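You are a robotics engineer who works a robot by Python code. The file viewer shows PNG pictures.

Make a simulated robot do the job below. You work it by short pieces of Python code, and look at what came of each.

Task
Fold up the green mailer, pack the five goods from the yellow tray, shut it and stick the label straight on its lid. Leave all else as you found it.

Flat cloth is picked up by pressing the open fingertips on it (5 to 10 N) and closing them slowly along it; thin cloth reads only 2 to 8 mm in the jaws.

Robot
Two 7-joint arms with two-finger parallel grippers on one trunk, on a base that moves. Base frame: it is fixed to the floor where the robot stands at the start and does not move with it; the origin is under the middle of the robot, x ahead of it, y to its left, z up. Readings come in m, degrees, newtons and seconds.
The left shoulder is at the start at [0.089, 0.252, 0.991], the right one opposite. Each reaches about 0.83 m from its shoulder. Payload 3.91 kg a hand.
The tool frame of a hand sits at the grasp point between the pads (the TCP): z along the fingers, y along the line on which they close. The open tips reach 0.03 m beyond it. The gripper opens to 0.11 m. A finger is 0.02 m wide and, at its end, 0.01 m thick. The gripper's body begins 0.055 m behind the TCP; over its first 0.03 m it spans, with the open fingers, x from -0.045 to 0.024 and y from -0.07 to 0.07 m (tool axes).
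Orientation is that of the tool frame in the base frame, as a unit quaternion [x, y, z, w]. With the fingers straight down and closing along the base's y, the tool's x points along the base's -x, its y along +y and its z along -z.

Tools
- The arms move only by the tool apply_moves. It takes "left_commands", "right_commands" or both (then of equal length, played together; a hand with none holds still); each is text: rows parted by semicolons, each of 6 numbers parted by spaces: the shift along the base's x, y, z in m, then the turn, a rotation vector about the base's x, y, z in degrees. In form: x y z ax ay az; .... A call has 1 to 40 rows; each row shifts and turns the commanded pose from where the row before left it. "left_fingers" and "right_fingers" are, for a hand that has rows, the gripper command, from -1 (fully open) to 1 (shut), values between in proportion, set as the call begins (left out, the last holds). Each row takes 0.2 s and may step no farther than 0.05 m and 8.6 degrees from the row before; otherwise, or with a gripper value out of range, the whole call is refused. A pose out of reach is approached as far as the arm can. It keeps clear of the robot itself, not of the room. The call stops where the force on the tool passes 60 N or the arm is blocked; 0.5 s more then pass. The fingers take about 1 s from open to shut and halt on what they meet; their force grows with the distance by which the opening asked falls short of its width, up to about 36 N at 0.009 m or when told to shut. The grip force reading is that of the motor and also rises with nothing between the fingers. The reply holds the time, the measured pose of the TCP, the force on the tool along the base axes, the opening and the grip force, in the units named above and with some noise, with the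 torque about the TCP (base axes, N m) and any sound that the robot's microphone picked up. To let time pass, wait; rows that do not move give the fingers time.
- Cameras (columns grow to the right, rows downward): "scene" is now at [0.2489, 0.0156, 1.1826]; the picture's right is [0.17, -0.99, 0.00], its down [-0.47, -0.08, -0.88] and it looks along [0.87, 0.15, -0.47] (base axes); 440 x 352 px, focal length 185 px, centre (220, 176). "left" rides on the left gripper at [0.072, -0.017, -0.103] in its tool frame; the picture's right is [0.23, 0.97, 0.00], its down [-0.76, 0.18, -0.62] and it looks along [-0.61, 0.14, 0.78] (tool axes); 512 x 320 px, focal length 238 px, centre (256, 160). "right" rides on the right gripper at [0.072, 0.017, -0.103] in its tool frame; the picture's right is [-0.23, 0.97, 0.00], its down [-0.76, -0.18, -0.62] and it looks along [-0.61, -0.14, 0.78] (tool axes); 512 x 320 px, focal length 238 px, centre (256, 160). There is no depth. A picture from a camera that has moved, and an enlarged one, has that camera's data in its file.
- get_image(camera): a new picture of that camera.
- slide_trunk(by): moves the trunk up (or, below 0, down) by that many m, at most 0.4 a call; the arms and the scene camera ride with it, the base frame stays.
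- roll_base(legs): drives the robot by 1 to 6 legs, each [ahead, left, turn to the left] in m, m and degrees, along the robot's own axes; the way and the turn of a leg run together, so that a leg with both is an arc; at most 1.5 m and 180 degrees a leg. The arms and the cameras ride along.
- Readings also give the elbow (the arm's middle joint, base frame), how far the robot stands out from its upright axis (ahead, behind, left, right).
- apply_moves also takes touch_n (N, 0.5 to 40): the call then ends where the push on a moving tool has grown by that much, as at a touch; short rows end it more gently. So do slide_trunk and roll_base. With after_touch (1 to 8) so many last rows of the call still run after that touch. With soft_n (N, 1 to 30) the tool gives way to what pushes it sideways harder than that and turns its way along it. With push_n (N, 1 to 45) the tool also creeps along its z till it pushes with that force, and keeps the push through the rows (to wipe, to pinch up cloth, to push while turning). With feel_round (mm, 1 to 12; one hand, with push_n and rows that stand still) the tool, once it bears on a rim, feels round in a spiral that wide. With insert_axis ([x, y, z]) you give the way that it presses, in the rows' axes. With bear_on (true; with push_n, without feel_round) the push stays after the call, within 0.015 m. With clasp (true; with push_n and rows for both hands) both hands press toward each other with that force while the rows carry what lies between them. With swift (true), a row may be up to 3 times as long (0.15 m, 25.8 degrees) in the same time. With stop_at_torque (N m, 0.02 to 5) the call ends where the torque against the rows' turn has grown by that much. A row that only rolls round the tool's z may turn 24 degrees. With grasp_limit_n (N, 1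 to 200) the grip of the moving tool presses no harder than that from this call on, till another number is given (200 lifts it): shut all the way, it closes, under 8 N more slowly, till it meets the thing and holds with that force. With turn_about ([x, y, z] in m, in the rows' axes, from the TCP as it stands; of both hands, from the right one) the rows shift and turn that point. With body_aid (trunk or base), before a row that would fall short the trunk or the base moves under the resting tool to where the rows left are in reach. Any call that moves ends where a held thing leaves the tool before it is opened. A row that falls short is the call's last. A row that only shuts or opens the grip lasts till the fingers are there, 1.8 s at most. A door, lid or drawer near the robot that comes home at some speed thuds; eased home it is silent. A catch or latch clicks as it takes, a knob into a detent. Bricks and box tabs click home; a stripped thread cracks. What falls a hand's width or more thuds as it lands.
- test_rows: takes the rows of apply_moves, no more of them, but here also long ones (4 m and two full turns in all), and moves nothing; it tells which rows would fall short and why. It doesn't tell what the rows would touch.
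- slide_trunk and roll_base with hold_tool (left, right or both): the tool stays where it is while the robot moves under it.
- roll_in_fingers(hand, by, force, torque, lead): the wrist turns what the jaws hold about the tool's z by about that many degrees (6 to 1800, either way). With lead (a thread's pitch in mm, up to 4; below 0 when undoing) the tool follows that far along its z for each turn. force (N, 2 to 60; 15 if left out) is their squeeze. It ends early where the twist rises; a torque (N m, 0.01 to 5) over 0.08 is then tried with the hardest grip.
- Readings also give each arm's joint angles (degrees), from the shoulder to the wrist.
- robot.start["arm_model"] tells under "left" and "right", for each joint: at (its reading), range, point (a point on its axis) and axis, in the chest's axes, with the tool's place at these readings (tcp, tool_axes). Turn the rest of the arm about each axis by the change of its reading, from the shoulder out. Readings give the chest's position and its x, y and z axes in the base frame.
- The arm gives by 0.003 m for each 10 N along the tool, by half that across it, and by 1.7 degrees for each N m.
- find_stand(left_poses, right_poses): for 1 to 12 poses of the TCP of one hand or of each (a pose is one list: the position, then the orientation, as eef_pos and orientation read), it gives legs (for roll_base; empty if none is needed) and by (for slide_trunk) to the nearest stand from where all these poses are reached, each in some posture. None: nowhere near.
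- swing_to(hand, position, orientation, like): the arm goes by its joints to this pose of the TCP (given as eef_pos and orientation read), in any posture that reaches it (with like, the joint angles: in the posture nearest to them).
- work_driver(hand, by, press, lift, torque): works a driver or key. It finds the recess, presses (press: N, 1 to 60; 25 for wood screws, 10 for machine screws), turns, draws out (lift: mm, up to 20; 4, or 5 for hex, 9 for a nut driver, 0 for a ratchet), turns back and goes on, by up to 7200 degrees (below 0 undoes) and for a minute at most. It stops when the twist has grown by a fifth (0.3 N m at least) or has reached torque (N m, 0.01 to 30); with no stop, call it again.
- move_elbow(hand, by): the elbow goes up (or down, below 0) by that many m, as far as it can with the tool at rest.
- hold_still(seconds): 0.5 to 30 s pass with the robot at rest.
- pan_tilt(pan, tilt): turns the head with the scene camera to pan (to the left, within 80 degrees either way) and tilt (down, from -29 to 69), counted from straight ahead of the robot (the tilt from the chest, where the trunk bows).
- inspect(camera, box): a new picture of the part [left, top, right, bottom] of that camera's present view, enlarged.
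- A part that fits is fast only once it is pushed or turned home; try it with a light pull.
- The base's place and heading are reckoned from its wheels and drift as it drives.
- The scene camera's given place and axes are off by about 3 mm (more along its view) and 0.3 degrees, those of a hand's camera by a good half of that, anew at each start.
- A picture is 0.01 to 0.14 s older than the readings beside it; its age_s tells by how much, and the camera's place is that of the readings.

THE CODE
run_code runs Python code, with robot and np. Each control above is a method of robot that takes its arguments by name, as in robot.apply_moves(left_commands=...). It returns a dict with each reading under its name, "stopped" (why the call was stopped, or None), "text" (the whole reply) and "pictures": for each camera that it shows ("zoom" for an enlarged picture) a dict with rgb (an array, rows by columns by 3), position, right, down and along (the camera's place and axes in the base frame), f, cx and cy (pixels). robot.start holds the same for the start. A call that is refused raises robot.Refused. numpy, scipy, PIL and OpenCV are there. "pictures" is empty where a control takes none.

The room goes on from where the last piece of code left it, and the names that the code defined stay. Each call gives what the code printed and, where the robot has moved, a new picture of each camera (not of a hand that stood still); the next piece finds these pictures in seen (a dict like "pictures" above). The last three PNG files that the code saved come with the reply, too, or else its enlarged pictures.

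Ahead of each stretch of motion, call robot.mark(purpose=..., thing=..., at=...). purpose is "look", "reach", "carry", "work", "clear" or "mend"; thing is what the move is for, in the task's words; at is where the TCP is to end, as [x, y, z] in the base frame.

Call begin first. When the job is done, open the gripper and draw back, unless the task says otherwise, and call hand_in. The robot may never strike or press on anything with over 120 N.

Request:
begin()

```text
The code runs in /workdir/runs/start0.
t: 0.0
left_eef_pos: [0.4217, 0.2654, 0.9491]
left_orientation: [0.0, 1.0, 0.0, 0.0]
left_contact_force: [0.0, 0.8, 0.0]
left_ft_torque: [-0.02, 0.02, 0.0]
left_gripper_width: 0.1099
left_finger_force: 0.1
left_joint angles: [124.7, 55.9, -59.3, 121.9, 105.8, -115.2, 69.4]
left_elbow: [0.2983, 0.5114, 1.0042]
right_eef_pos: [0.4237, -0.0934, 1.04]
right_orientation: [0.0, 1.0, 0.001, 0.0]
right_contact_force: [0.8, 1.0, 0.5]
right_ft_torque: [0.02, 0.03, 0.02]
right_gripper_width: 0.11
right_finger_force: 0.1
right_joint angles: [141.9, 24.4, -65.3, 104.6, -66.2, 115.2, -91.2]
right_elbow: [0.3885, -0.3654, 1.0871]
trunk travel left (down, up): [-0.25, 0.264]
robot x, y, heading: [0.0003, 0.0007, -0.0]
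stands out: [0.48, 0.321, 0.588, 0.435]
chest position: [0.0724, 0.0006, 1.003]
chest axes: [[0.8068, 0.0, -0.5908], [0.0, 1.0, 0.0], [0.5908, 0.0, 0.8068]]
head pan, tilt: [9.9, 28.3]
at 0 s; pictures: scene, right, left
```

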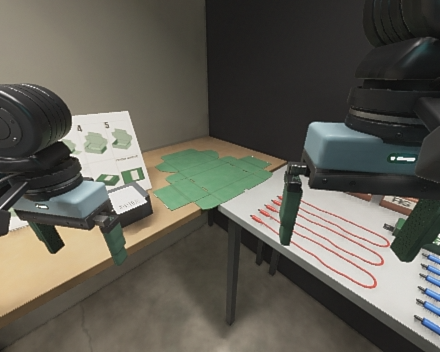

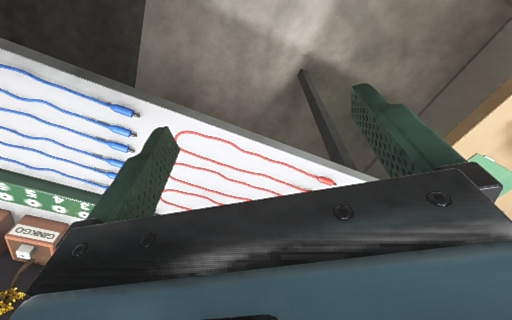

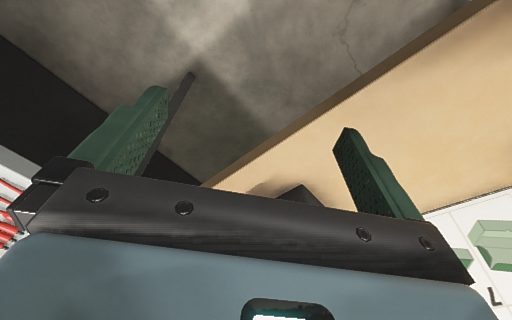

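```python
from PIL import Image
import json
print({k:v for k,v in robot.start.items() if k not in('pictures',)})
def save(p,name,scale=1):
    im=Image.fromarray(p['rgb'])
    if scale!=1: im=im.resize((int(im.width*scale),int(im.height*scale)),Image.LANCZOS)
    im.save(name)
r=robot.inspect(camera='scene',box=[50,100,170,230])
save(r['pictures']['zoom'],'a.png')
r=robot.inspect(camera='scene',box=[140,125,300,235])
save(r['pictures']['zoom'],'b.png')
print(r['text']); print({k:(v if k!='rgb' else v.shape) for k,v in r['pictures']['zoom'].items()})
```

```text
{'stopped': None, 'text': 't: 0.0\nleft_eef_pos: [0.4217, 0.2654, 0.9491]\nleft_orientation: [0.0, 1.0, 0.0, 0.0]\nleft_contact_force: [0.0, 0.8, 0.0]\nleft_ft_torque: [-0.02, 0.02, 0.0]\nleft_gripper_width: 0.1099\nleft_finger_force: 0.1\nleft_joint angles: [124.7, 55.9, -59.3, 121.9, 105.8, -115.2, 69.4]\nleft_elbow: [0.2983, 0.5114, 1.0042]\nright_eef_pos: [0.4237, -0.0934, 1.04]\nright_orientation: [0.0, 1.0, 0.001, 0.0]\nright_contact_force: [0.8, 1.0, 0.5]\nright_ft_torque: [0.02, 0.03, 0.02]\nright_gripper_width: 0.11\nright_finger_force: 0.1\nright_joint angles: [141.9, 24.4, -65.3, 104.6, -66.2, 115.2, -91.2]\nright_elbow: [0.3885, -0.3654, 1.0871]\ntrunk travel left (down, up): [-0.25, 0.264]\nrobot x, y, heading: [0.0003, 0.0007, -0.0]\nstands out: [0.48, 0.321, 0.588, 0.435]\nchest position: [0.0724, 0.0006, 1.003]\nchest axes: [[0.8068, 0.0, -0.5908], [0.0, 1.0, 0.0], [0.5908, 0.0, 0.8068]]\nhead pan, tilt: [9.9, 28.3]', 't': 0.0, 'left_eef_pos': [0.4217, 0.2654, 0.9491], 'left_orientation': [0.0, 1.0, 0.0, 0.0], 'left_contact_force': [0.0, 0.8, 0.0], 'left_ft_torque': [-0.02, 0.02, 0.0], 'left_gripper_width': 0.1099, 'left_finger_force': 0.1, 'left_joint angles': [124.7, 55.9, -59.3, 121.9, 105.8, -115.2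, 69.4], 'left_elbow': [0.2983, 0.5114, 1.0042], 'right_eef_pos': [0.4237, -0.0934, 1.04], 'right_orientation': [0.0, 1.0, 0.001, 0.0], 'right_contact_force': [0.8, 1.0, 0.5], 'right_ft_torque': [0.02, 0.03, 0.02], 'right_gripper_width': 0.11, 'right_finger_force': 0.1, 'right_joint angles': [141.9, 24.4, -65.3, 104.6, -66.2, 115.2, -91.2], 'right_elbow': [0.3885, -0.3654, 1.0871], 'trunk travel left (down, up)': [-0.25, 0.264], 'robot x, y, heading': [0.0003, 0.0007, -0.0], 'stands out': [0.48, 0.321, 0.588, 0.435], 'chest position': [0.0724, 0.0006, 1.003], 'chest axes': [[0.8068, 0.0, -0.5908], [0.0, 1.0, 0.0], [0.5908, 0.0, 0.8068]], 'head pan, tilt': [9.9, 28.3], 'arm_model': {'left': {'at': [124.66, 55.86, -59.27, 121.93, 105.84, -115.17, 69.39], 'range': [[-66.0, 170.0], [-23.0, 147.0], [-147.0, 147.0], [2.0, 144.0], [-164.0, 164.0], [-115.0, 115.0], [-172.0, 172.0]], 'point': [[0.02, 0.182, 0.0], [0.02, 0.252, 0.0], [0.0661, 0.3346, 0.0319], [0.1825, 0.513, 0.131], [0.1995, 0.4431, 0.2044], [0.2007, 0.2661, 0.3154], [0.2332, 0.2661, 0.271]], 'axis': [[0.0, -1.0, 0.0], [-0.5687, 0.0, 0.8226], [-0.4617, -0.8276, -0.3192], [0.8367, -0.2868, -0.4665], [-0.0059, 0.8471, -0.5313], [-0.7552, -0.352, -0.553], [-0.5908, 0.0, 0.8068]], 'slides': [False, False, False, False, False, False, False], 'tcp': [0.313, 0.2661, 0.1621], 'tool_axes': [[-0.8068, 0.0, -0.5908], [0.0, 1.0, 0.0], [0.5908, 0.0, -0.8068]]}, 'right': {'at': [141.93, 24.39, -65.33, 104.56, -66.19, 115.16, -91.24], 'range': [[-66.0, 170.0], [-23.0, 147.0], [-147.0, 147.0], [2.0, 144.0], [-164.0, 164.0], [-115.0, 115.0], [-172.0, 172.0]], 'point': [[0.02, -0.182, 0.0], [0.02, -0.252, 0.0], [0.0761, -0.2932, 0.0716], [0.204, -0.3646, 0.2552], [0.1964, -0.2814, 0.3151], [0.1473, -0.0924, 0.3892], [0.1798, -0.0924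, 0.3448]], 'axis': [[0.0, -1.0, 0.0], [0.7872, 0.0, -0.6166], [0.5616, -0.413, 0.717], [-0.8217, -0.3801, 0.4247], [-0.2353, 0.9049, 0.3548], [-0.8066, 0.0219, -0.5907], [0.5908, 0.0001, -0.8068]], 'slides': [False, False, False, False, False, False, False], 'tcp': [0.2595, -0.0924, 0.2359], 'tool_axes': [[-0.8068, 0.0002, -0.5908], [0.0001, 1.0, 0.0002], [0.5908, 0.0001, -0.8068]]}}}
2.75 times; it has an f, cx and cy of its own
{'position': array([0.2489, 0.0156, 1.1826]), 'right': array([ 0.1716, -0.9852,  0.    ]), 'down': array([-0.4671, -0.0814, -0.8804]), 'along': array([ 0.8674,  0.1511, -0.4742]), 'f': 509.1, 'cx': 220.0, 'cy': 165.0, 'age_s': 0.041, 'rgb': (352, 440, 3)}
at 0 s; pictures: a.png, b.png
```

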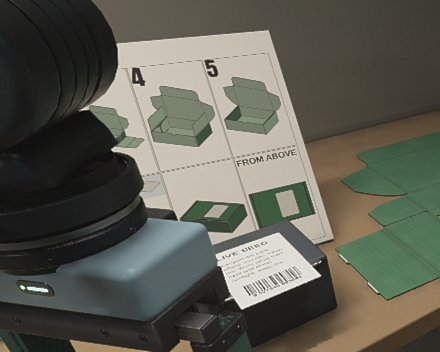

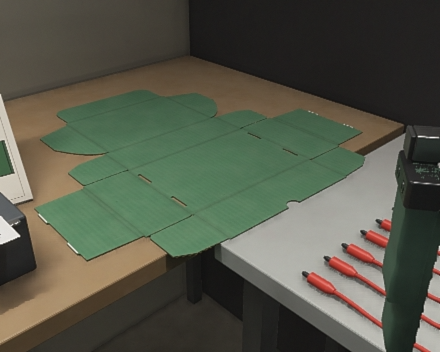

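```python
robot.mark(purpose='look',thing='yellow tray',at=[0.4217, 0.2654, 0.9491])
r=robot.pan_tilt(pan=55,tilt=28)
print(r['text']); print(r['pictures'].keys())
```

```text
t: 1.5
left_eef_pos: [0.4217, 0.2655, 0.9491]
left_orientation: [0.0, 1.0, 0.0, 0.0]
left_contact_force: [0.6, -0.5, 0.7]
left_ft_torque: [0.02, -0.01, -0.05]
left_gripper_width: 0.1099
left_finger_force: 0.0
left_joint angles: [124.7, 55.9, -59.3, 121.9, 105.8, -115.2, 69.4]
left_elbow: [0.2983, 0.5114, 1.0042]
right_eef_pos: [0.4237, -0.0934, 1.04]
right_orientation: [0.0, 1.0, 0.001, 0.0]
right_contact_force: [-0.2, -0.6, -0.5]
right_ft_torque: [0.0, -0.04, -0.03]
right_gripper_width: 0.11
right_finger_force: 0.0
right_joint angles: [141.9, 24.4, -65.3, 104.6, -66.2, 115.2, -91.2]
right_elbow: [0.3885, -0.3654, 1.0871]
trunk travel left (down, up): [-0.25, 0.264]
robot x, y, heading: [0.0003, 0.0007, -0.0]
stands out: [0.48, 0.321, 0.588, 0.435]
chest position: [0.0724, 0.0006, 1.003]
chest axes: [[0.8068, 0.0, -0.5908], [0.0, 1.0, 0.0], [0.5908, 0.0, 0.8068]]
head pan, tilt: [54.9, 27.9]
dict_keys([])
at 2 s; pictures: scene
```

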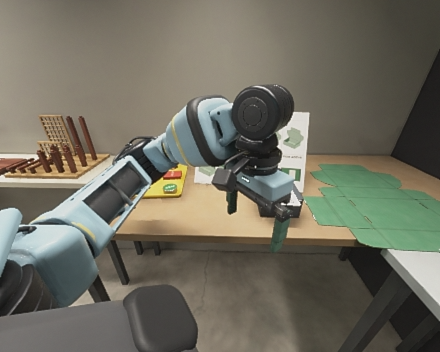

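```python
S0=robot.start['pictures']; S1=seen['scene']
def cam(p): return {k:(np.round(v,4).tolist() if k!='rgb' else v.shape) for k,v in p.items()}
print(cam(S1))
def ray(p,u,v):
    d=np.array(p['along'])+np.array(p['right'])*(u-p['cx'])/p['f']+np.array(p['down'])*(v-p['cy'])/p['f']
    return np.array(p['position']),d/np.linalg.norm(d)
def onz(p,u,v,z):
    o,d=ray(p,u,v); return o+d*(z-o[2])/d[2]
def proj(p,X):
    X=np.array(X,float)-np.array(p['position']); z=X@np.array(p['along'])
    return np.stack([p['cx']+p['f']*(X@np.array(p['right']))/z,p['cy']+p['f']*(X@np.array(p['down']))/z],-1)
def tri(obs):
    A=np.zeros((3,3));b=np.zeros(3)
    for p,u,v in obs:
        o,d=ray(p,u,v);M=np.eye(3)-np.outer(d,d);A+=M;b+=M@o
    X=np.linalg.solve(A,b)
    return X,[np.round(proj(p,X)-[u,v],1).tolist() for p,u,v in obs]
def zoom(c,box,name=None,scale=2):
    p=robot.inspect(camera=c,box=[int(b) for b in box])['pictures']['zoom']
    if name: save(p,name,scale)
    return p
Z1=zoom('scene',[290,140,440,260],'a.png')
Z2=zoom('scene',[100,130,250,250],'b.png')
save(S1,'c.png',2)
for k in S0: print(k,cam(S0[k]))
```

```text
{'position': [0.2116, 0.0746, 1.1832], 'right': [0.8183, -0.5748, 0.0], 'down': [-0.2692, -0.3832, -0.8836], 'along': [0.5079, 0.723, -0.4683], 'f': 185.1, 'cx': 220.0, 'cy': 176.0, 'age_s': 0.025, 'rgb': (352, 440, 3)}
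scene {'position': [0.2489, 0.0156, 1.1826], 'right': [0.1716, -0.9852, 0.0], 'down': [-0.4671, -0.0814, -0.8804], 'along': [0.8674, 0.1511, -0.4742], 'f': 185.1, 'cx': 220.0, 'cy': 176.0, 'age_s': 0.041, 'rgb': (352, 440, 3)}
right {'position': [0.3506, -0.0754, 1.1422], 'right': [0.2288, 0.9735, 0.0], 'down': [0.7604, -0.1788, 0.6243], 'along': [0.6077, -0.1429, -0.7811], 'f': 237.8, 'cx': 256.0, 'cy': 160.0, 'age_s': 0.038, 'rgb': (320, 512, 3)}
left {'position': [0.3486, 0.2478, 1.0514], 'right': [-0.2272, 0.9738, 0.0005], 'down': [0.762, 0.1775, 0.6227], 'along': [0.6063, 0.1419, -0.7825], 'f': 237.8, 'cx': 256.0, 'cy': 160.0, 'age_s': 0.042, 'rgb': (320, 512, 3)}
at 2 s; pictures: a.png, b.png, c.png
```

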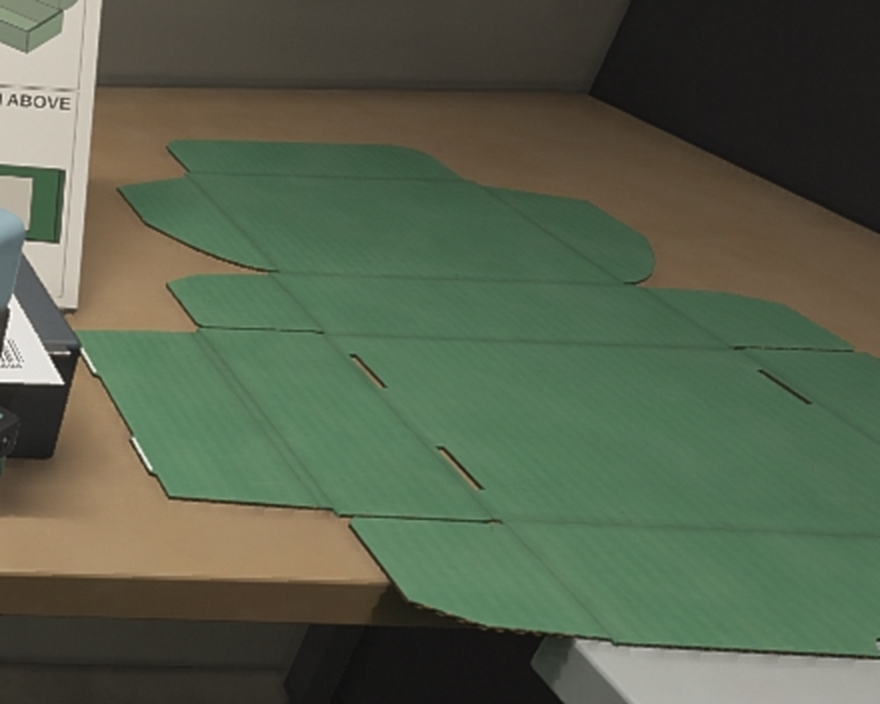

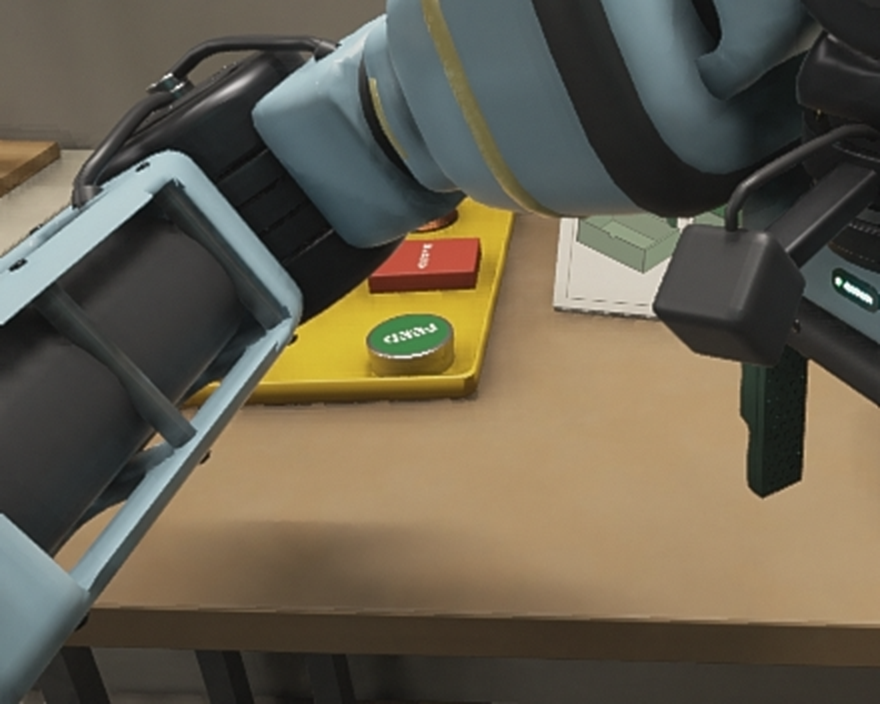

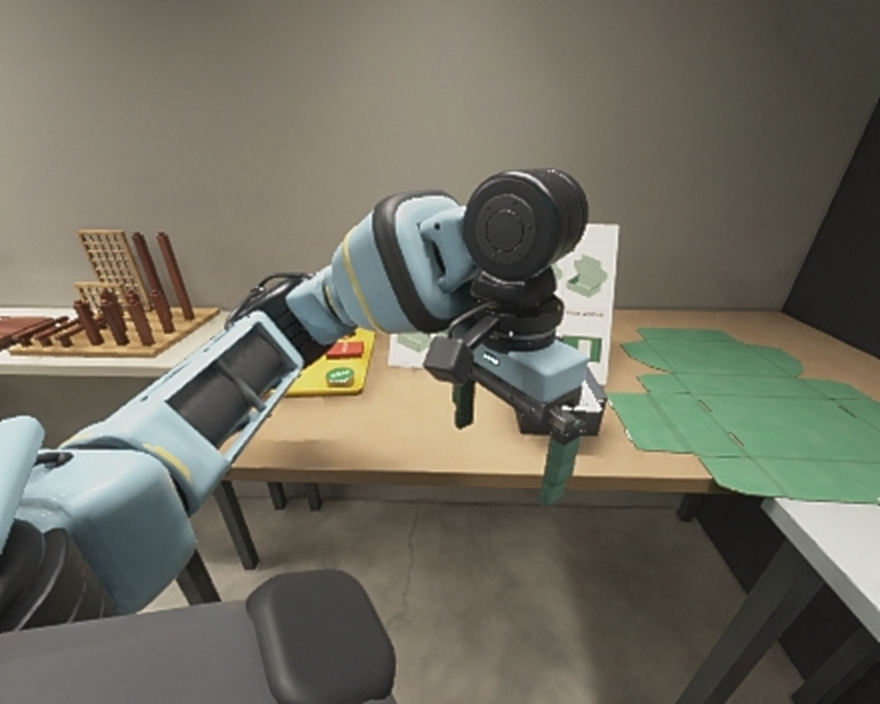

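```python
def plane_of(p,a,b):
    o,d1=ray(p,*a);_,d2=ray(p,*b);n=np.cross(d1,d2);return n/np.linalg.norm(n),o
save(S0['left'],'a.png',2); save(S0['right'],'b.png',2); save(S0['scene'],'c.png',2.5)
for z in [0.70,0.75,0.8,0.85]:
    print(z,'S1',[np.round(onz(S1,u,v,z)[:2],3).tolist() for u,v in [(115,233.5),(354,239.5)]],
      'L',[np.round(onz(S0['left'],u,v,z)[:2],3).tolist() for u,v in [(215,186),(505,2)]],
      'S0',[np.round(onz(S0['scene'],u,v,z)[:2],3).tolist() for u,v in [(0,312),(197,209)]])
```

```text
0.7 S1 [[0.186, 0.68], [0.843, 0.184]] L [[0.707, 0.245], [0.308, 0.555]] S0 [[0.387, 0.559], [0.832, 0.214]]
0.75 S1 [[0.188, 0.617], [0.778, 0.173]] L [[0.656, 0.245], [0.314, 0.511]] S0 [[0.372, 0.503], [0.772, 0.193]]
0.8 S1 [[0.191, 0.554], [0.712, 0.162]] L [[0.605, 0.245], [0.32, 0.467]] S0 [[0.358, 0.446], [0.711, 0.173]]
0.85 S1 [[0.194, 0.492], [0.647, 0.15]] L [[0.554, 0.246], [0.325, 0.424]] S0 [[0.344, 0.39], [0.651, 0.152]]
at 2 s; pictures: a.png, b.png, c.png
```

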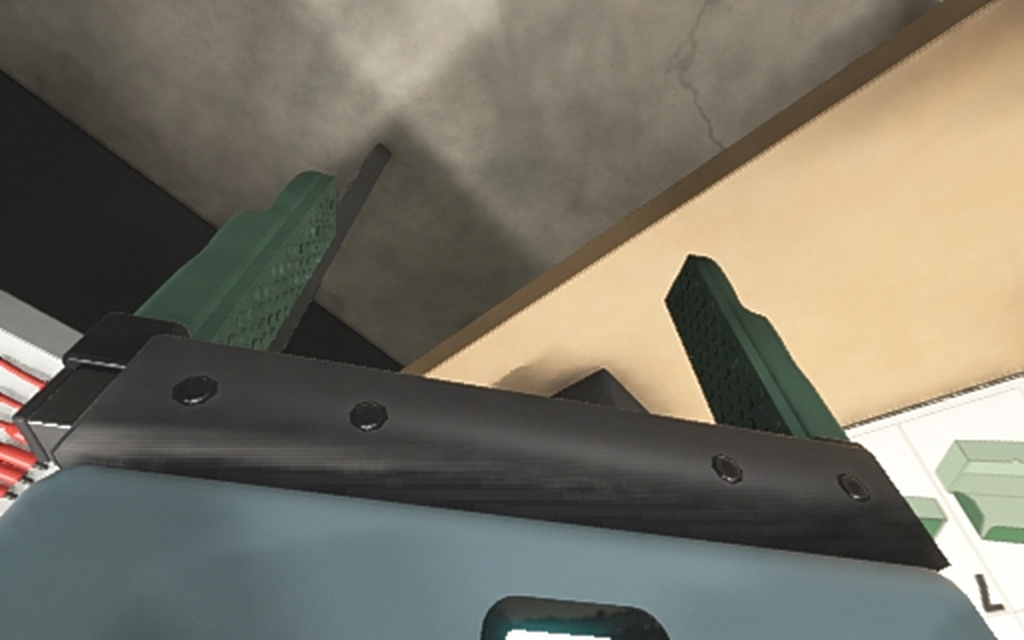

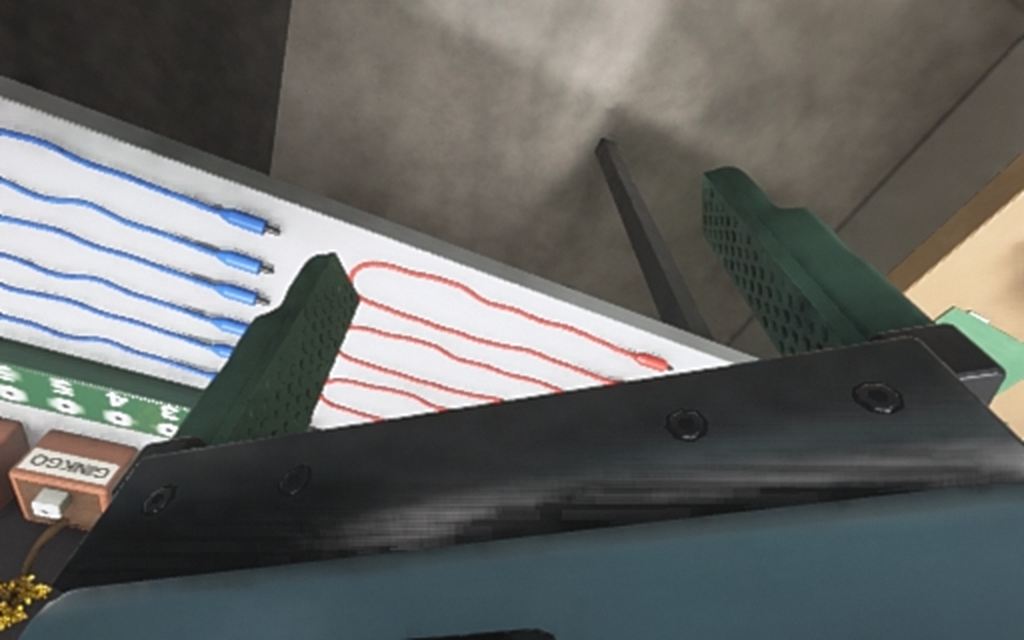

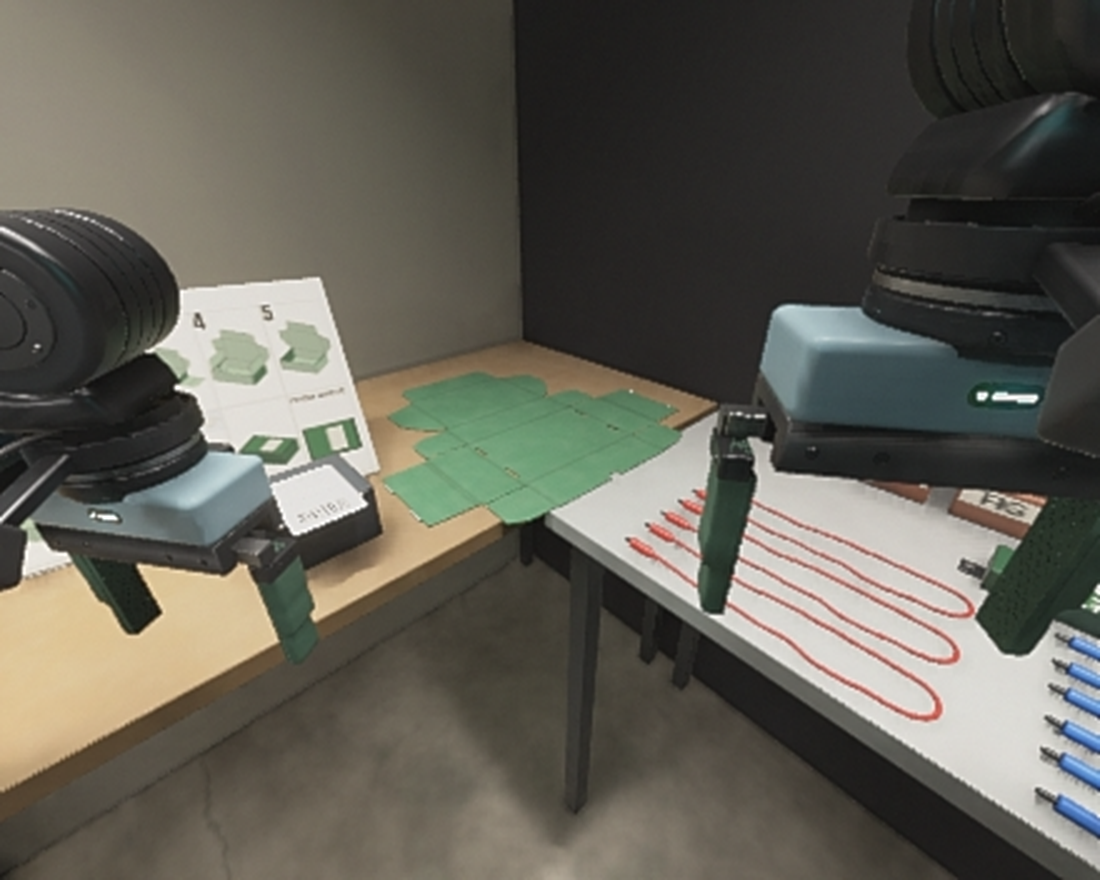

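```python
import cv2
# triangulate sharp corner of the blank's left inner wall (near corner)
print(tri([(S0['scene'],427/2.5,527/2.5),(S0['right'],952/2,307/2),(Z1,170/2,496/2)]))
def ortho(p,z,O,ang,xr,yr,res=0.002):
    # picture: up = table 'ahead' (ang), right = ahead rotated -90
    a=np.radians(ang);ex=np.array([np.cos(a),np.sin(a),0]);ey=np.array([-np.sin(a),np.cos(a),0])
    xs=np.arange(xr[1],xr[0],-res);ys=np.arange(yr[1],yr[0],-res)
    P=np.array([O[0],O[1],z])+xs[:,None,None]*ex+ys[None,:,None]*ey
    uv=proj(p,P).astype(np.float32); dep=(P-np.array(p['position']))@np.array(p['along'])
    im=cv2.remap(p['rgb'],uv[...,0]-0.5,uv[...,1]-0.5,cv2.INTER_CUBIC); im[dep<=0.01]=0
    return im
def grid(im,xr,yr,res,step=0.1):
    im=im.copy()
    for x in np.arange(np.ceil(xr[0]/step)*step,xr[1],step):
        v=int(round((xr[1]-x)/res)); ov=im.copy(); cv2.line(ov,(0,v),(im.shape[1],v),(255,255,255),1); im=cv2.addWeighted(ov,.25,im,.75,0); cv2.putText(im,'%.2f'%x,(2,v-2),0,0.4,(255,255,0),1)
    for y in np.arange(np.ceil(yr[0]/step)*step,yr[1],step):
        u=int(round((yr[1]-y)/res)); ov=im.copy(); cv2.line(ov,(u,0),(u,im.shape[0]),(255,255,255),1); im=cv2.addWeighted(ov,.25,im,.75,0); cv2.putText(im,'%.2f'%y,(u+2,12),0,0.4,(255,255,0),1)
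    return im
xr=(-0.3,1.3);yr=(-1.2,0.8)
for n,p in (('a',S0['scene']),('b',S1),('c',S0['right'])):
    Image.fromarray(grid(ortho(p,0.81,(0,0),53,xr,yr),xr,yr,0.002)).save(n+'.png')
```

```text
(array([0.68774054, 0.24890609, 0.80244741]), [[1.2, -0.4], [0.4, -1.2], [-2.5, -1.8]])
at 2 s; pictures: a.png, b.png, c.png
```

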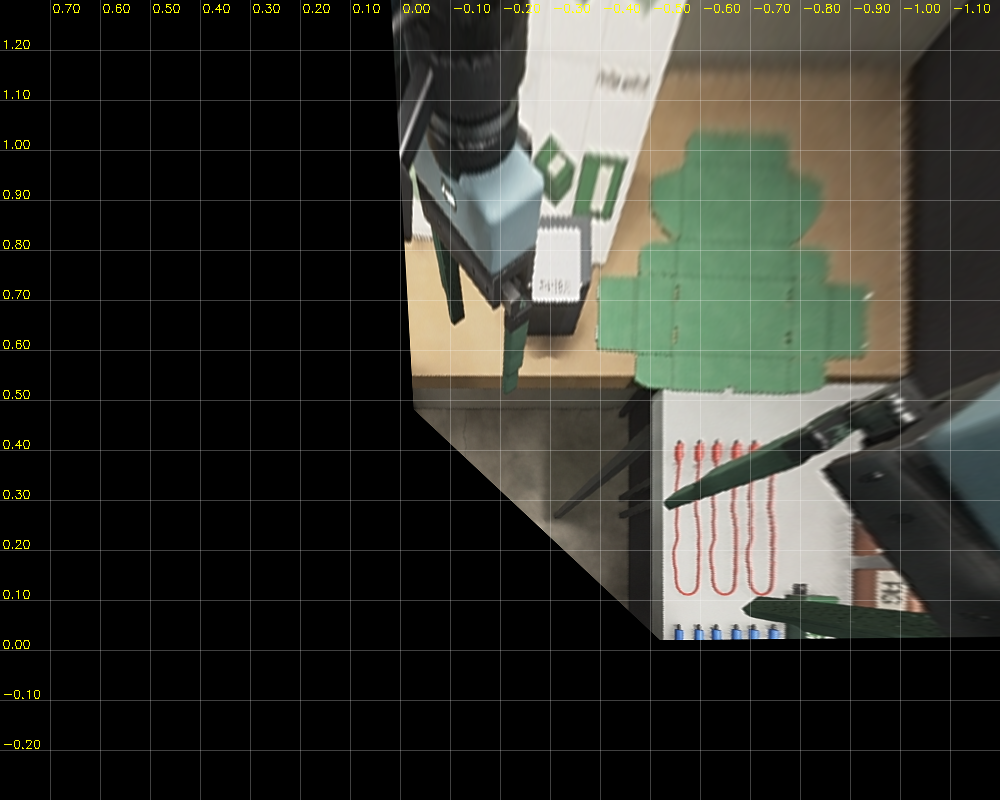

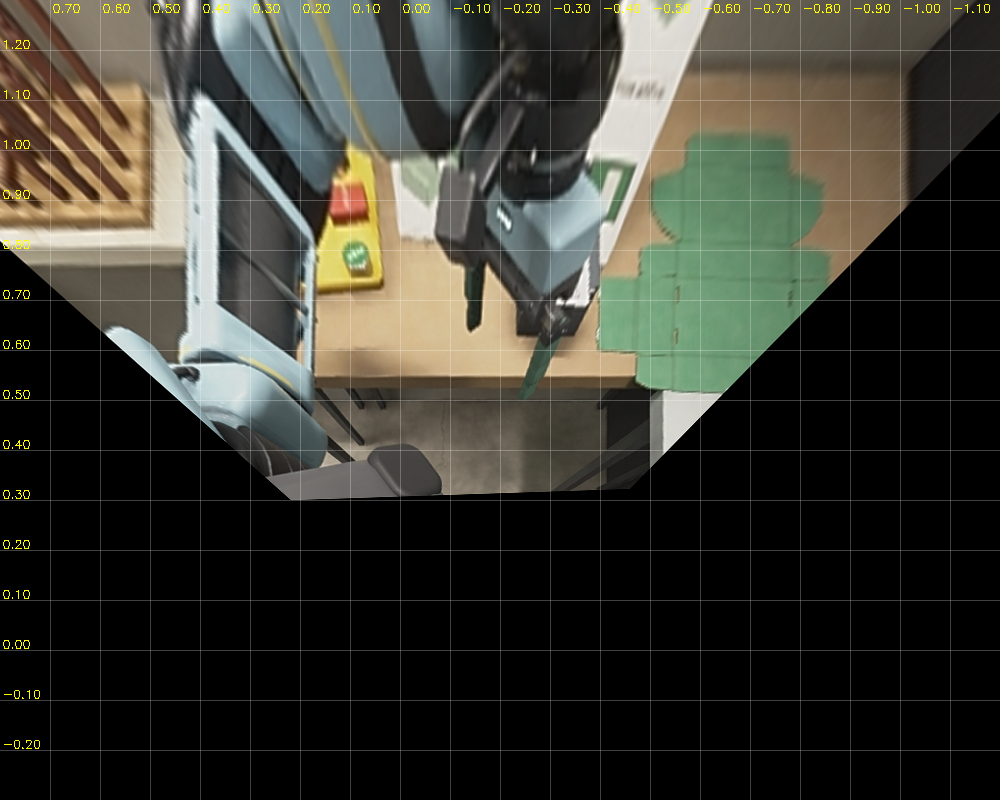

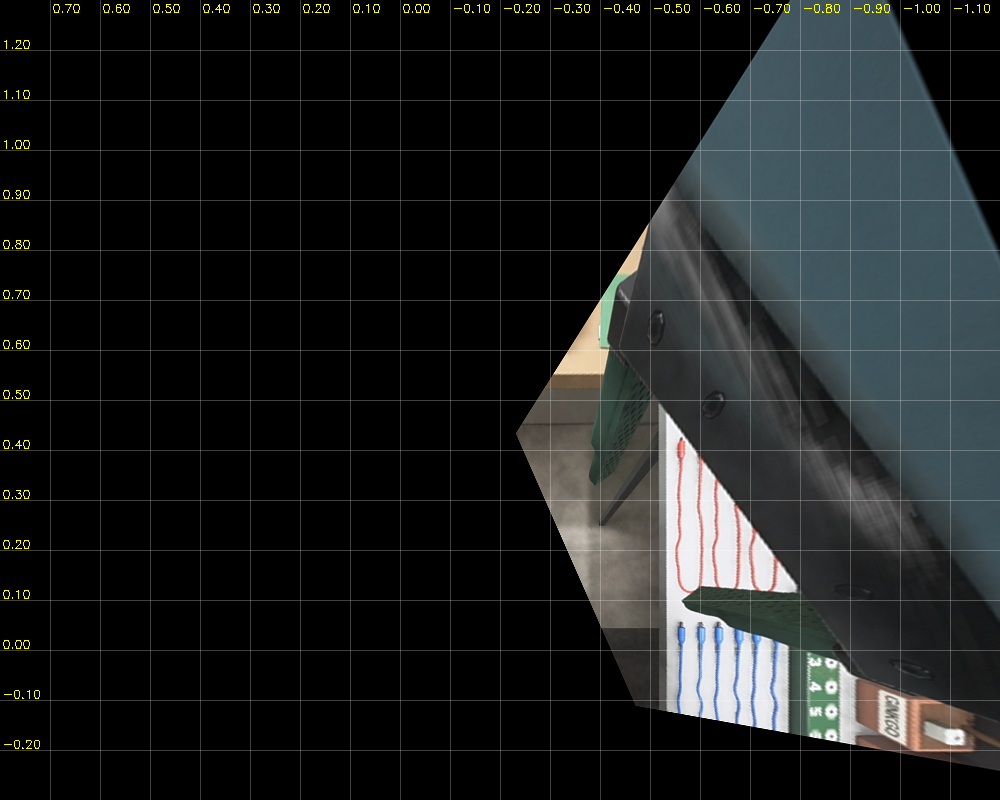

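```python
Zc=zoom('scene',[250,105,320,195],'a.png')
robot.mark(purpose='look',thing='floor and table legs before the green mailer',at=[0.4217, 0.2654, 0.9491])
r=robot.pan_tilt(pan=8,tilt=66)
S2=robot.get_image(camera='scene')['pictures']['scene']; print(cam(S2)); save(S2,'b.png',2.5)
print('leg foot',onz(S0['scene'],575/2.5,808/2.5,0),onz(S0['right'],603/2,143/2,0),onz(S0['left'],383/2,148/2,0))
```

```text
{'position': [0.2269, 0.0313, 1.1472], 'right': [0.4198, -0.9076, 0.0], 'down': [-0.7195, -0.3328, -0.6096], 'along': [0.5533, 0.2559, -0.7927], 'f': 185.1, 'cx': 220.0, 'cy': 176.0, 'age_s': 0.04, 'rgb': (352, 440, 3)}
leg foot [0.75766729 0.04897498 0.        ] [ 7.65903290e-01  4.84734844e-02 -2.22044605e-16] [0.75790894 0.05331893 0.        ]
at 3 s; pictures: scene, a.png, b.png
```

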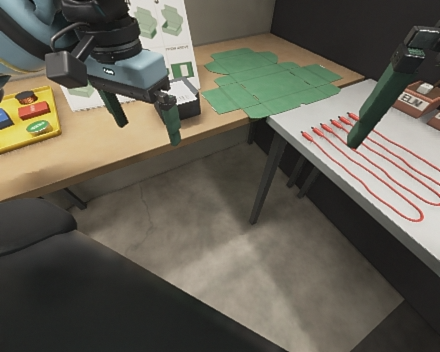

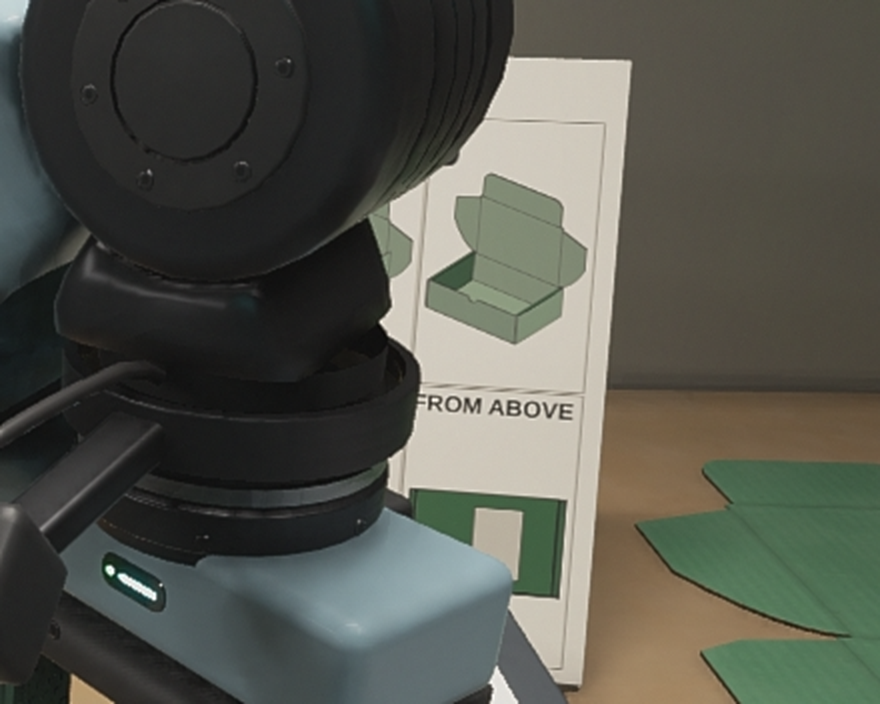

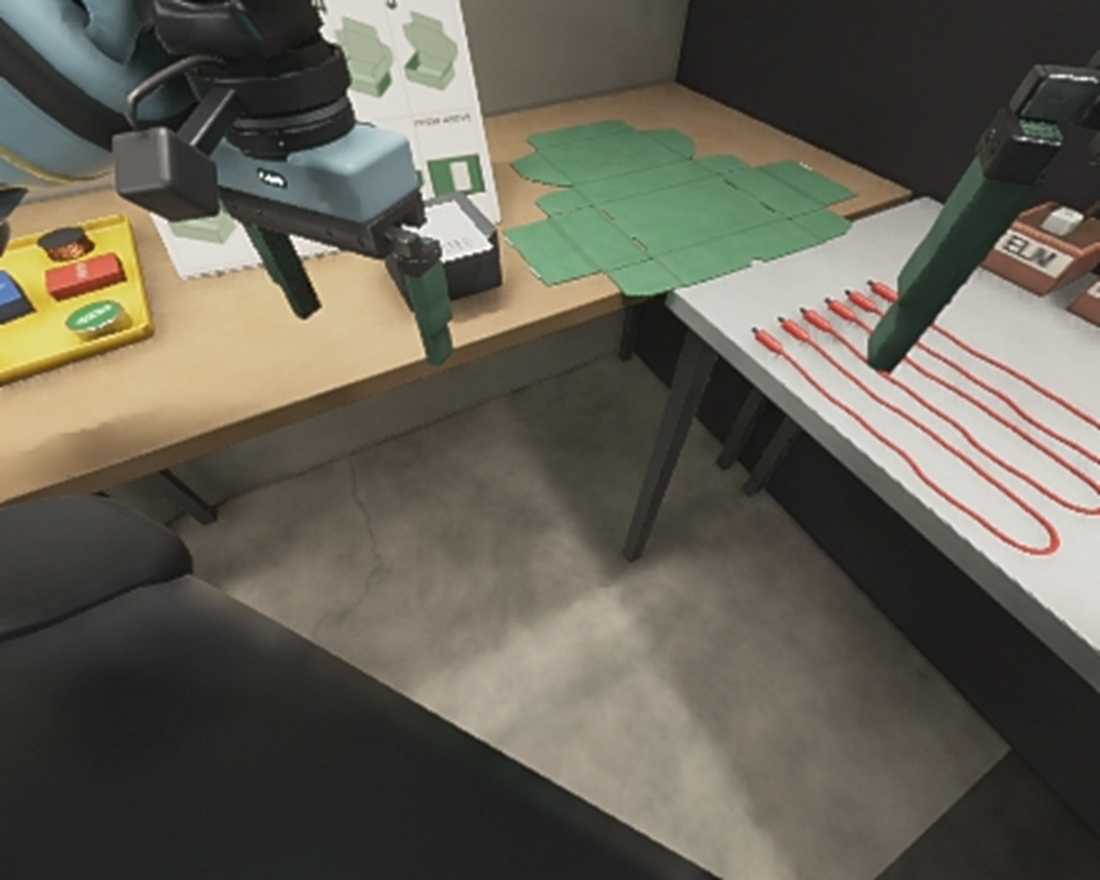

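```python
print(r['text'])
from scipy.spatial.transform import Rotation as Rot
TH=np.radians(53.0)
def Rz(a): return Rot.from_euler('z',a,degrees=True).as_matrix()
RT=Rz(53.0)
def T2B(p): return RT@np.array(p,float)
def B2T(p): return RT.T@np.array(p,float)
def quat(z,y):
    z=np.array(z,float);z/=np.linalg.norm(z);y=np.array(y,float);y-=z*(y@z);y/=np.linalg.norm(y)
    return Rot.from_matrix(np.c_[np.cross(y,z),y,z]).as_quat()
qd=[0,1,0,0]
for L,R_ in [([(0.67,-0.45,0.84),(0.67,-0.67,0.84),(0.8,-0.67,0.84)],[(0.67,-0.67,0.84),(0.67,-0.9,0.84),(0.55,-0.67,0.84)])]:
    print(robot.find_stand(left_poses=[list(T2B(p))+qd for p in L],right_poses=[list(T2B(p))+qd for p in R_]))
S3=robot.get_image(camera='scene')['pictures']['scene']; print(cam(S3))
```

```text
t: 2.9
left_eef_pos: [0.4217, 0.2654, 0.9491]
left_orientation: [0.0, 1.0, 0.0, 0.0]
left_contact_force: [0.0, 0.5, -0.2]
left_ft_torque: [0.04, -0.01, 0.02]
left_gripper_width: 0.1099
left_finger_force: 0.0
left_joint angles: [124.7, 55.9, -59.3, 121.9, 105.8, -115.2, 69.4]
left_elbow: [0.2983, 0.5114, 1.0042]
right_eef_pos: [0.4237, -0.0934, 1.04]
right_orientation: [0.0, 1.0, 0.001, 0.0]
right_contact_force: [-0.9, 0.7, 0.4]
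right_ft_torque: [-0.01, 0.01, 0.0]
right_gripper_width: 0.11
right_finger_force: 0.1
right_joint angles: [141.9, 24.4, -65.3, 104.6, -66.2, 115.2, -91.2]
right_elbow: [0.3885, -0.3654, 1.0871]
trunk travel left (down, up): [-0.25, 0.264]
robot x, y, heading: [0.0003, 0.0007, -0.0]
stands out: [0.48, 0.321, 0.588, 0.435]
chest position: [0.0725, 0.0006, 1.003]
chest axes: [[0.8068, 0.0, -0.5908], [0.0, 1.0, 0.0], [0.5908, 0.0, 0.8068]]
head pan, tilt: [24.8, 52.4]
cut short: leg 1
{'stopped': None, 'text': 'legs: [[0.45, 0.075, 0.0], [0.0, 0.0, 15.0]]\nby: 0.0', 'legs': [[0.45, 0.075, 0.0], [0.0, 0.0, 15.0]], 'by': 0.0, 'pictures': {}}
{'position': [0.2269, 0.0313, 1.1472], 'right': [0.4198, -0.9076, 0.0], 'down': [-0.7195, -0.3328, -0.6096], 'along': [0.5533, 0.2559, -0.7927], 'f': 185.1, 'cx': 220.0, 'cy': 176.0, 'age_s': 0.04, 'rgb': (352, 440, 3)}
at 3 s; pictures: scene
```

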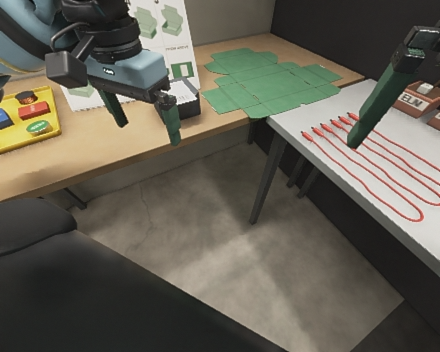

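```python
def tiles(c,box,w=80,h=64):
    out=[]
    nx=max(1,int(np.ceil((box[2]-box[0]-w)/(w*0.85)))+1); ny=max(1,int(np.ceil((box[3]-box[1]-h)/(h*0.85)))+1)
    for x in np.linspace(box[0],max(box[0],box[2]-w),nx):
        for y in np.linspace(box[1],max(box[1],box[3]-h),ny):
            out.append(zoom(c,[round(x),round(y),round(x)+w,round(y)+h]))
    return out
def mosaic(ps,z,O,ang,xr,yr,res):
    acc=None
    for p in ps:
        im=ortho(p,z,O,ang,xr,yr,res).astype(float)
        H,W=p['rgb'].shape[:2]
        wgt=np.minimum.outer(np.minimum(np.arange(H),np.arange(H)[::-1]),np.minimum(np.arange(W),np.arange(W)[::-1]))
        q=dict(p);q['rgb']=np.repeat(np.clip(wgt*4-8,0,255).astype(np.uint8)[...,None],3,2)
        m=ortho(q,z,O,ang,xr,yr,res).astype(float)
        if acc is None: acc=im*m;ms=m
        else: acc+=im*m;ms+=m
    return (acc/np.maximum(ms,1e-6)).astype(np.uint8)
TS=tiles('scene',[190,35,350,130])
xr=(0.45,1.1);yr=(-1.0,-0.35);res=0.0006
Image.fromarray(grid(mosaic(TS,0.805,(0,0),53,xr,yr,res),xr,yr,res,0.05)).save('a.png')
zoom('scene',[235,90,310,135],'b.png')
zoom('scene',[0,75,80,160],'c.png')
```

```text
at 3 s; pictures: a.png, b.png, c.png
```

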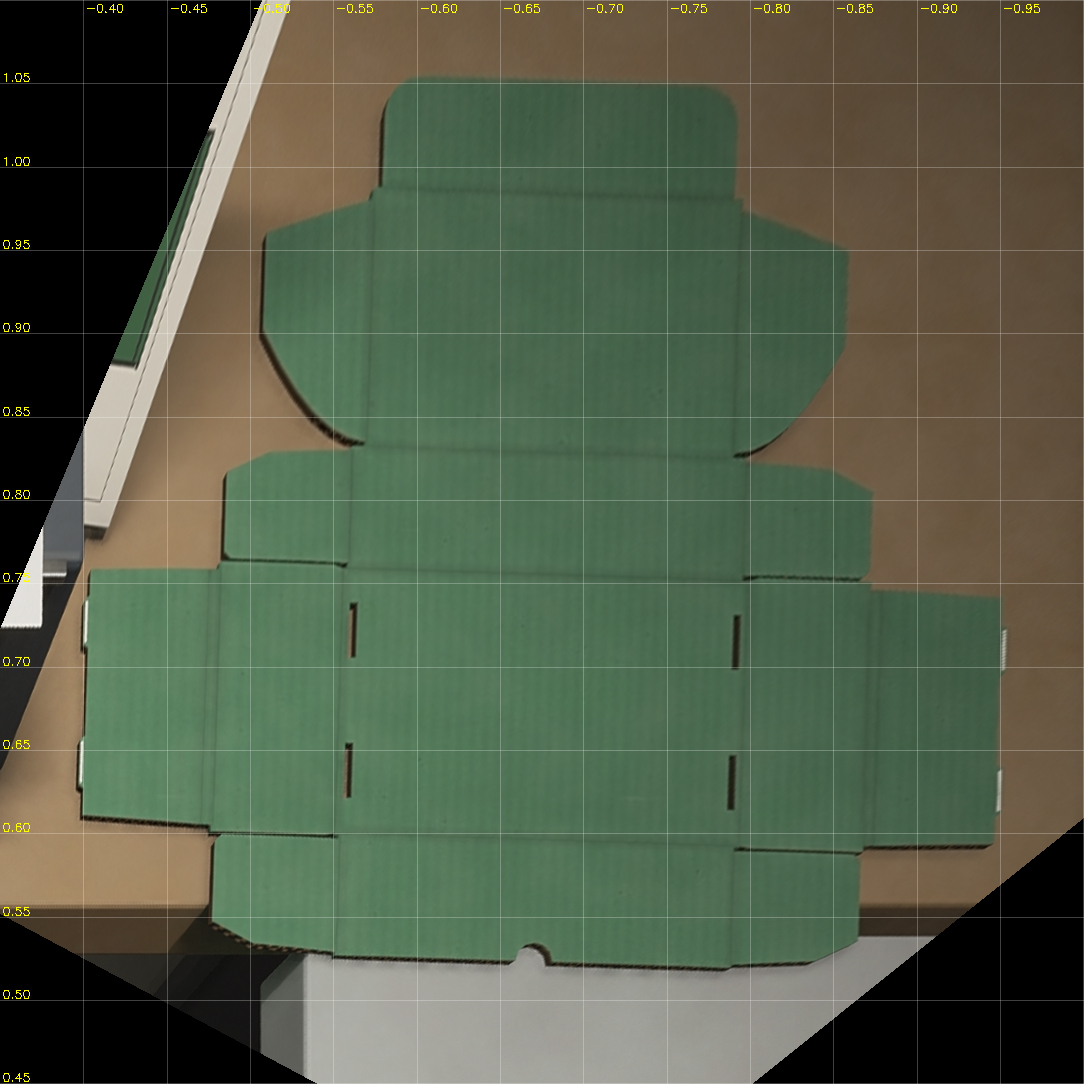

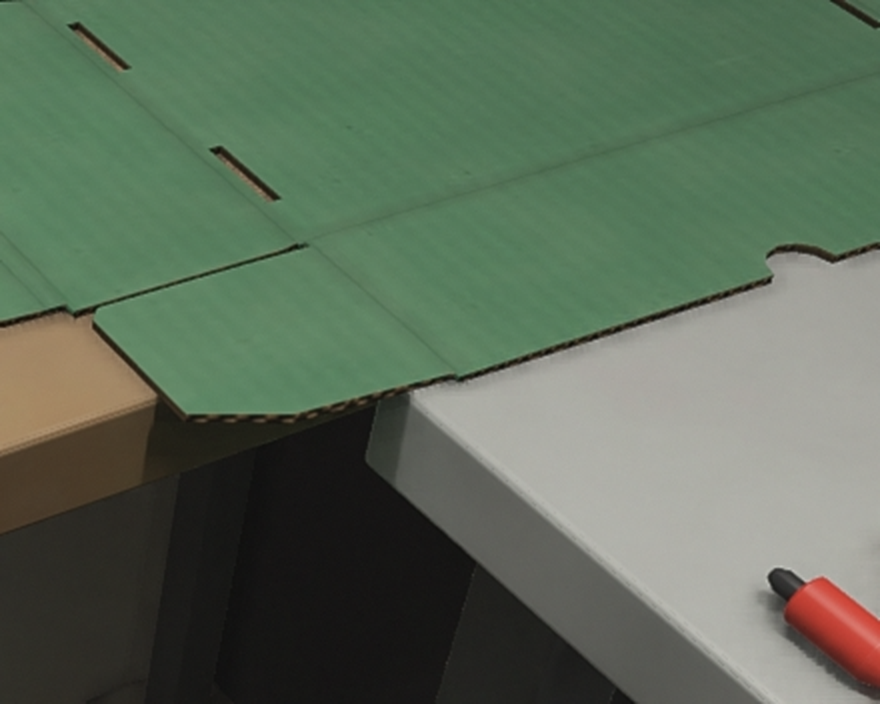

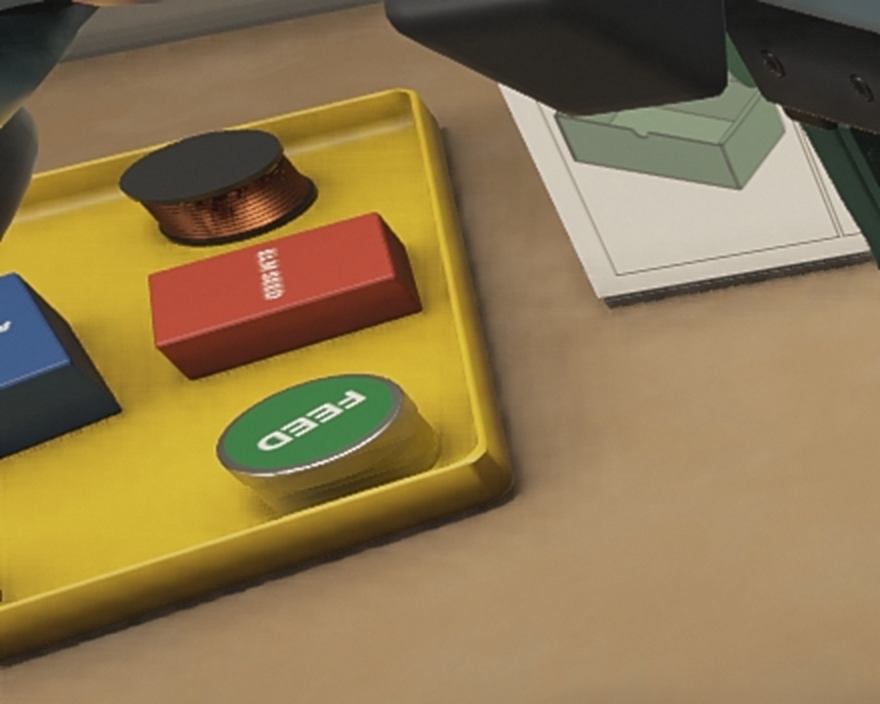

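```python
import time
# white table height from plug tips
print('red plug tip',tri([(S0['scene'],626/2.5,539/2.5),(S0['right'],670/2,368/2),(S2,753/2.5,330/2.5)]))
print('red loop',tri([(S0['scene'],932/2.5,718/2.5),(S0['right'],358/2,268/2),(S2,1052/2.5,550/2.5)]))
def fs(L,R_):
    t=time.time()
    kw={}
    if L: kw['left_poses']=[list(map(float,T2B(p)))+qd for p in L]
    if R_: kw['right_poses']=[list(map(float,T2B(p)))+qd for p in R_]
    o=robot.find_stand(**kw)
    s=''
    if o.get('legs'):
        x=y=h=0
        for a,l,tn in o['legs']:
            x+=a*np.cos(np.radians(h))-l*np.sin(np.radians(h));y+=a*np.sin(np.radians(h))+l*np.cos(np.radians(h));h+=tn
        s=(np.round(B2T([x,y,0])[:2],3),h-53)
    print(o['text'].replace('\n',' '),s,round(time.time()-t,1))
fs([(1.05,-0.3,0.86)],[(1.05,-0.5,0.86)])
fs([(0.67,-0.9,0.84)],[(0.67,-0.9,0.84)])
fs([(0.67,-0.45,0.84),(0.67,-0.62,0.84),(0.8,0.1,0.86)],[(0.67,-0.6,0.84),(0.67,-0.95,0.84),(0.82,-0.67,0.84)])
```

```text
red plug tip (array([ 7.00588436e-01, -7.70179781e-04,  8.09164773e-01]), [[0.2, -0.7], [-0.4, -0.9], [-0.3, -0.0]])
red loop (array([ 0.51424554, -0.24131317,  0.82466828]), [[0.3, -2.5], [-2.5, -2.3], [-3.3, -0.7]])
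legs: None by: None  0.3
legs: None by: None  0.3
legs: [[0.45, 0.075, 0.0], [0.0, 0.0, 30.0]] by: 0.1 (array([ 0.331, -0.314]), -23.0) 0.3
at 3 s; pictures: scene
```

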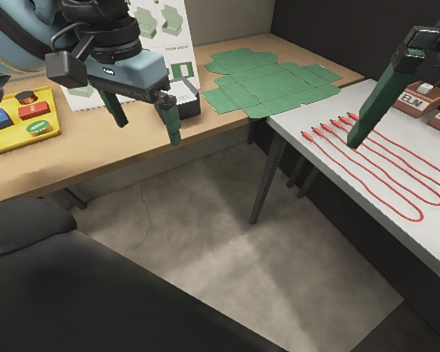

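```python
def st(r,full=False):
    global last
    last=r
    if full: print(r['text']); return
    out=[]
    for h in ('left','right'):
        out.append('%s T%s F%s w=%.4f g=%.1f elbT%s q%s'%(h[0].upper(),np.round(B2T(r[h+'_eef_pos']),4).tolist(),np.round(B2T(r[h+'_contact_force']),1).tolist(),r[h+'_gripper_width'],r[h+'_finger_force'],np.round(B2T(r[h+'_elbow']),2).tolist(),np.round(r[h+'_joint angles']).astype(int).tolist()))
    print('\n'.join(out)); 
    ex=[l for l in r['text'].split('\n') if not l.startswith(('left_eef','left_ori','left_contact_force:','left_ft_torque:','left_gripper_w','left_finger_f','left_joint','left_elbow','right_eef','right_ori','right_contact_force:','right_ft_torque:','right_gripper_w','right_finger_f','right_joint','right_elbow','trunk travel','robot x','stands out','chest','head pan'))]
    print('  stopped:',r['stopped'],'|',' | '.join(ex))
robot.mark(purpose='reach',thing='green mailer',at=[0.4217, 0.2654, 1.05])
r=robot.slide_trunk(by=0.1); st(r,True)
```

```text
t: 4.6
left_eef_pos: [0.4212, 0.2669, 1.0474]
left_orientation: [0.0, 1.0, -0.001, -0.001]
left_contact_force: [0.1, -0.3, 0.3]
left_ft_torque: [-0.03, -0.04, 0.0]
left_gripper_width: 0.1099
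left_finger_force: 0.1
left_joint angles: [120.2, 54.6, -61.0, 118.2, 104.5, -115.1, 66.8]
left_elbow: [0.2863, 0.5091, 1.1033]
right_eef_pos: [0.423, -0.0924, 1.1385]
right_orientation: [0.0, 1.0, 0.0, -0.001]
right_contact_force: [0.1, -0.6, -0.8]
right_ft_torque: [-0.01, 0.01, 0.01]
right_gripper_width: 0.11
right_finger_force: 0.1
right_joint angles: [137.1, 24.0, -66.9, 100.9, -67.4, 115.2, -94.9]
right_elbow: [0.3716, -0.3603, 1.1872]
trunk travel left (down, up): [-0.35, 0.164]
robot x, y, heading: [0.0003, 0.0007, -0.0]
stands out: [0.473, 0.306, 0.584, 0.433]
chest position: [0.0556, 0.0006, 1.0976]
chest axes: [[0.8604, -0.0001, -0.5096], [0.0, 1.0, -0.0001], [0.5096, 0.0001, 0.8604]]
head pan, tilt: [24.8, 52.4]
at 5 s; pictures: scene, right, left
```

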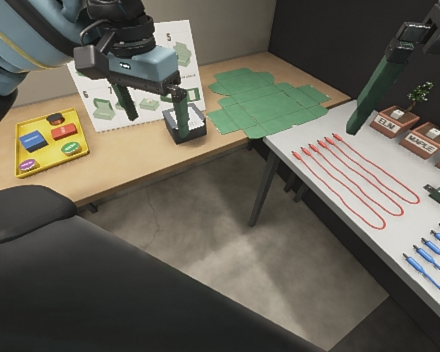

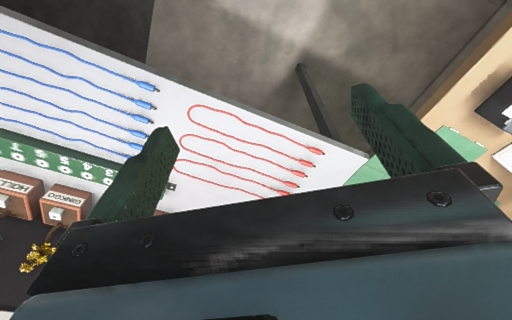

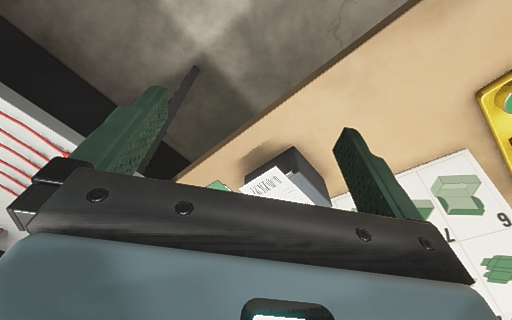

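```python
S4=seen['scene'];L4=seen['left'];R4=seen['right'];print(cam(S4))
Ztray=zoom('scene',[5,100,100,185],'a.png')
Zcard=zoom('scene',[70,60,170,140],'b.png')
Zlab=zoom('scene',[140,60,235,150],'c.png')
TS4=tiles('scene',[200,60,340,145])
```

```text
{'position': [0.1994, 0.0314, 1.2499], 'right': [0.4197, -0.9077, 0.0], 'down': [-0.7197, -0.3328, -0.6093], 'along': [0.553, 0.2557, -0.7929], 'f': 185.1, 'cx': 220.0, 'cy': 176.0, 'age_s': 0.04, 'rgb': (352, 440, 3)}
at 5 s; pictures: a.png, b.png, c.png
```

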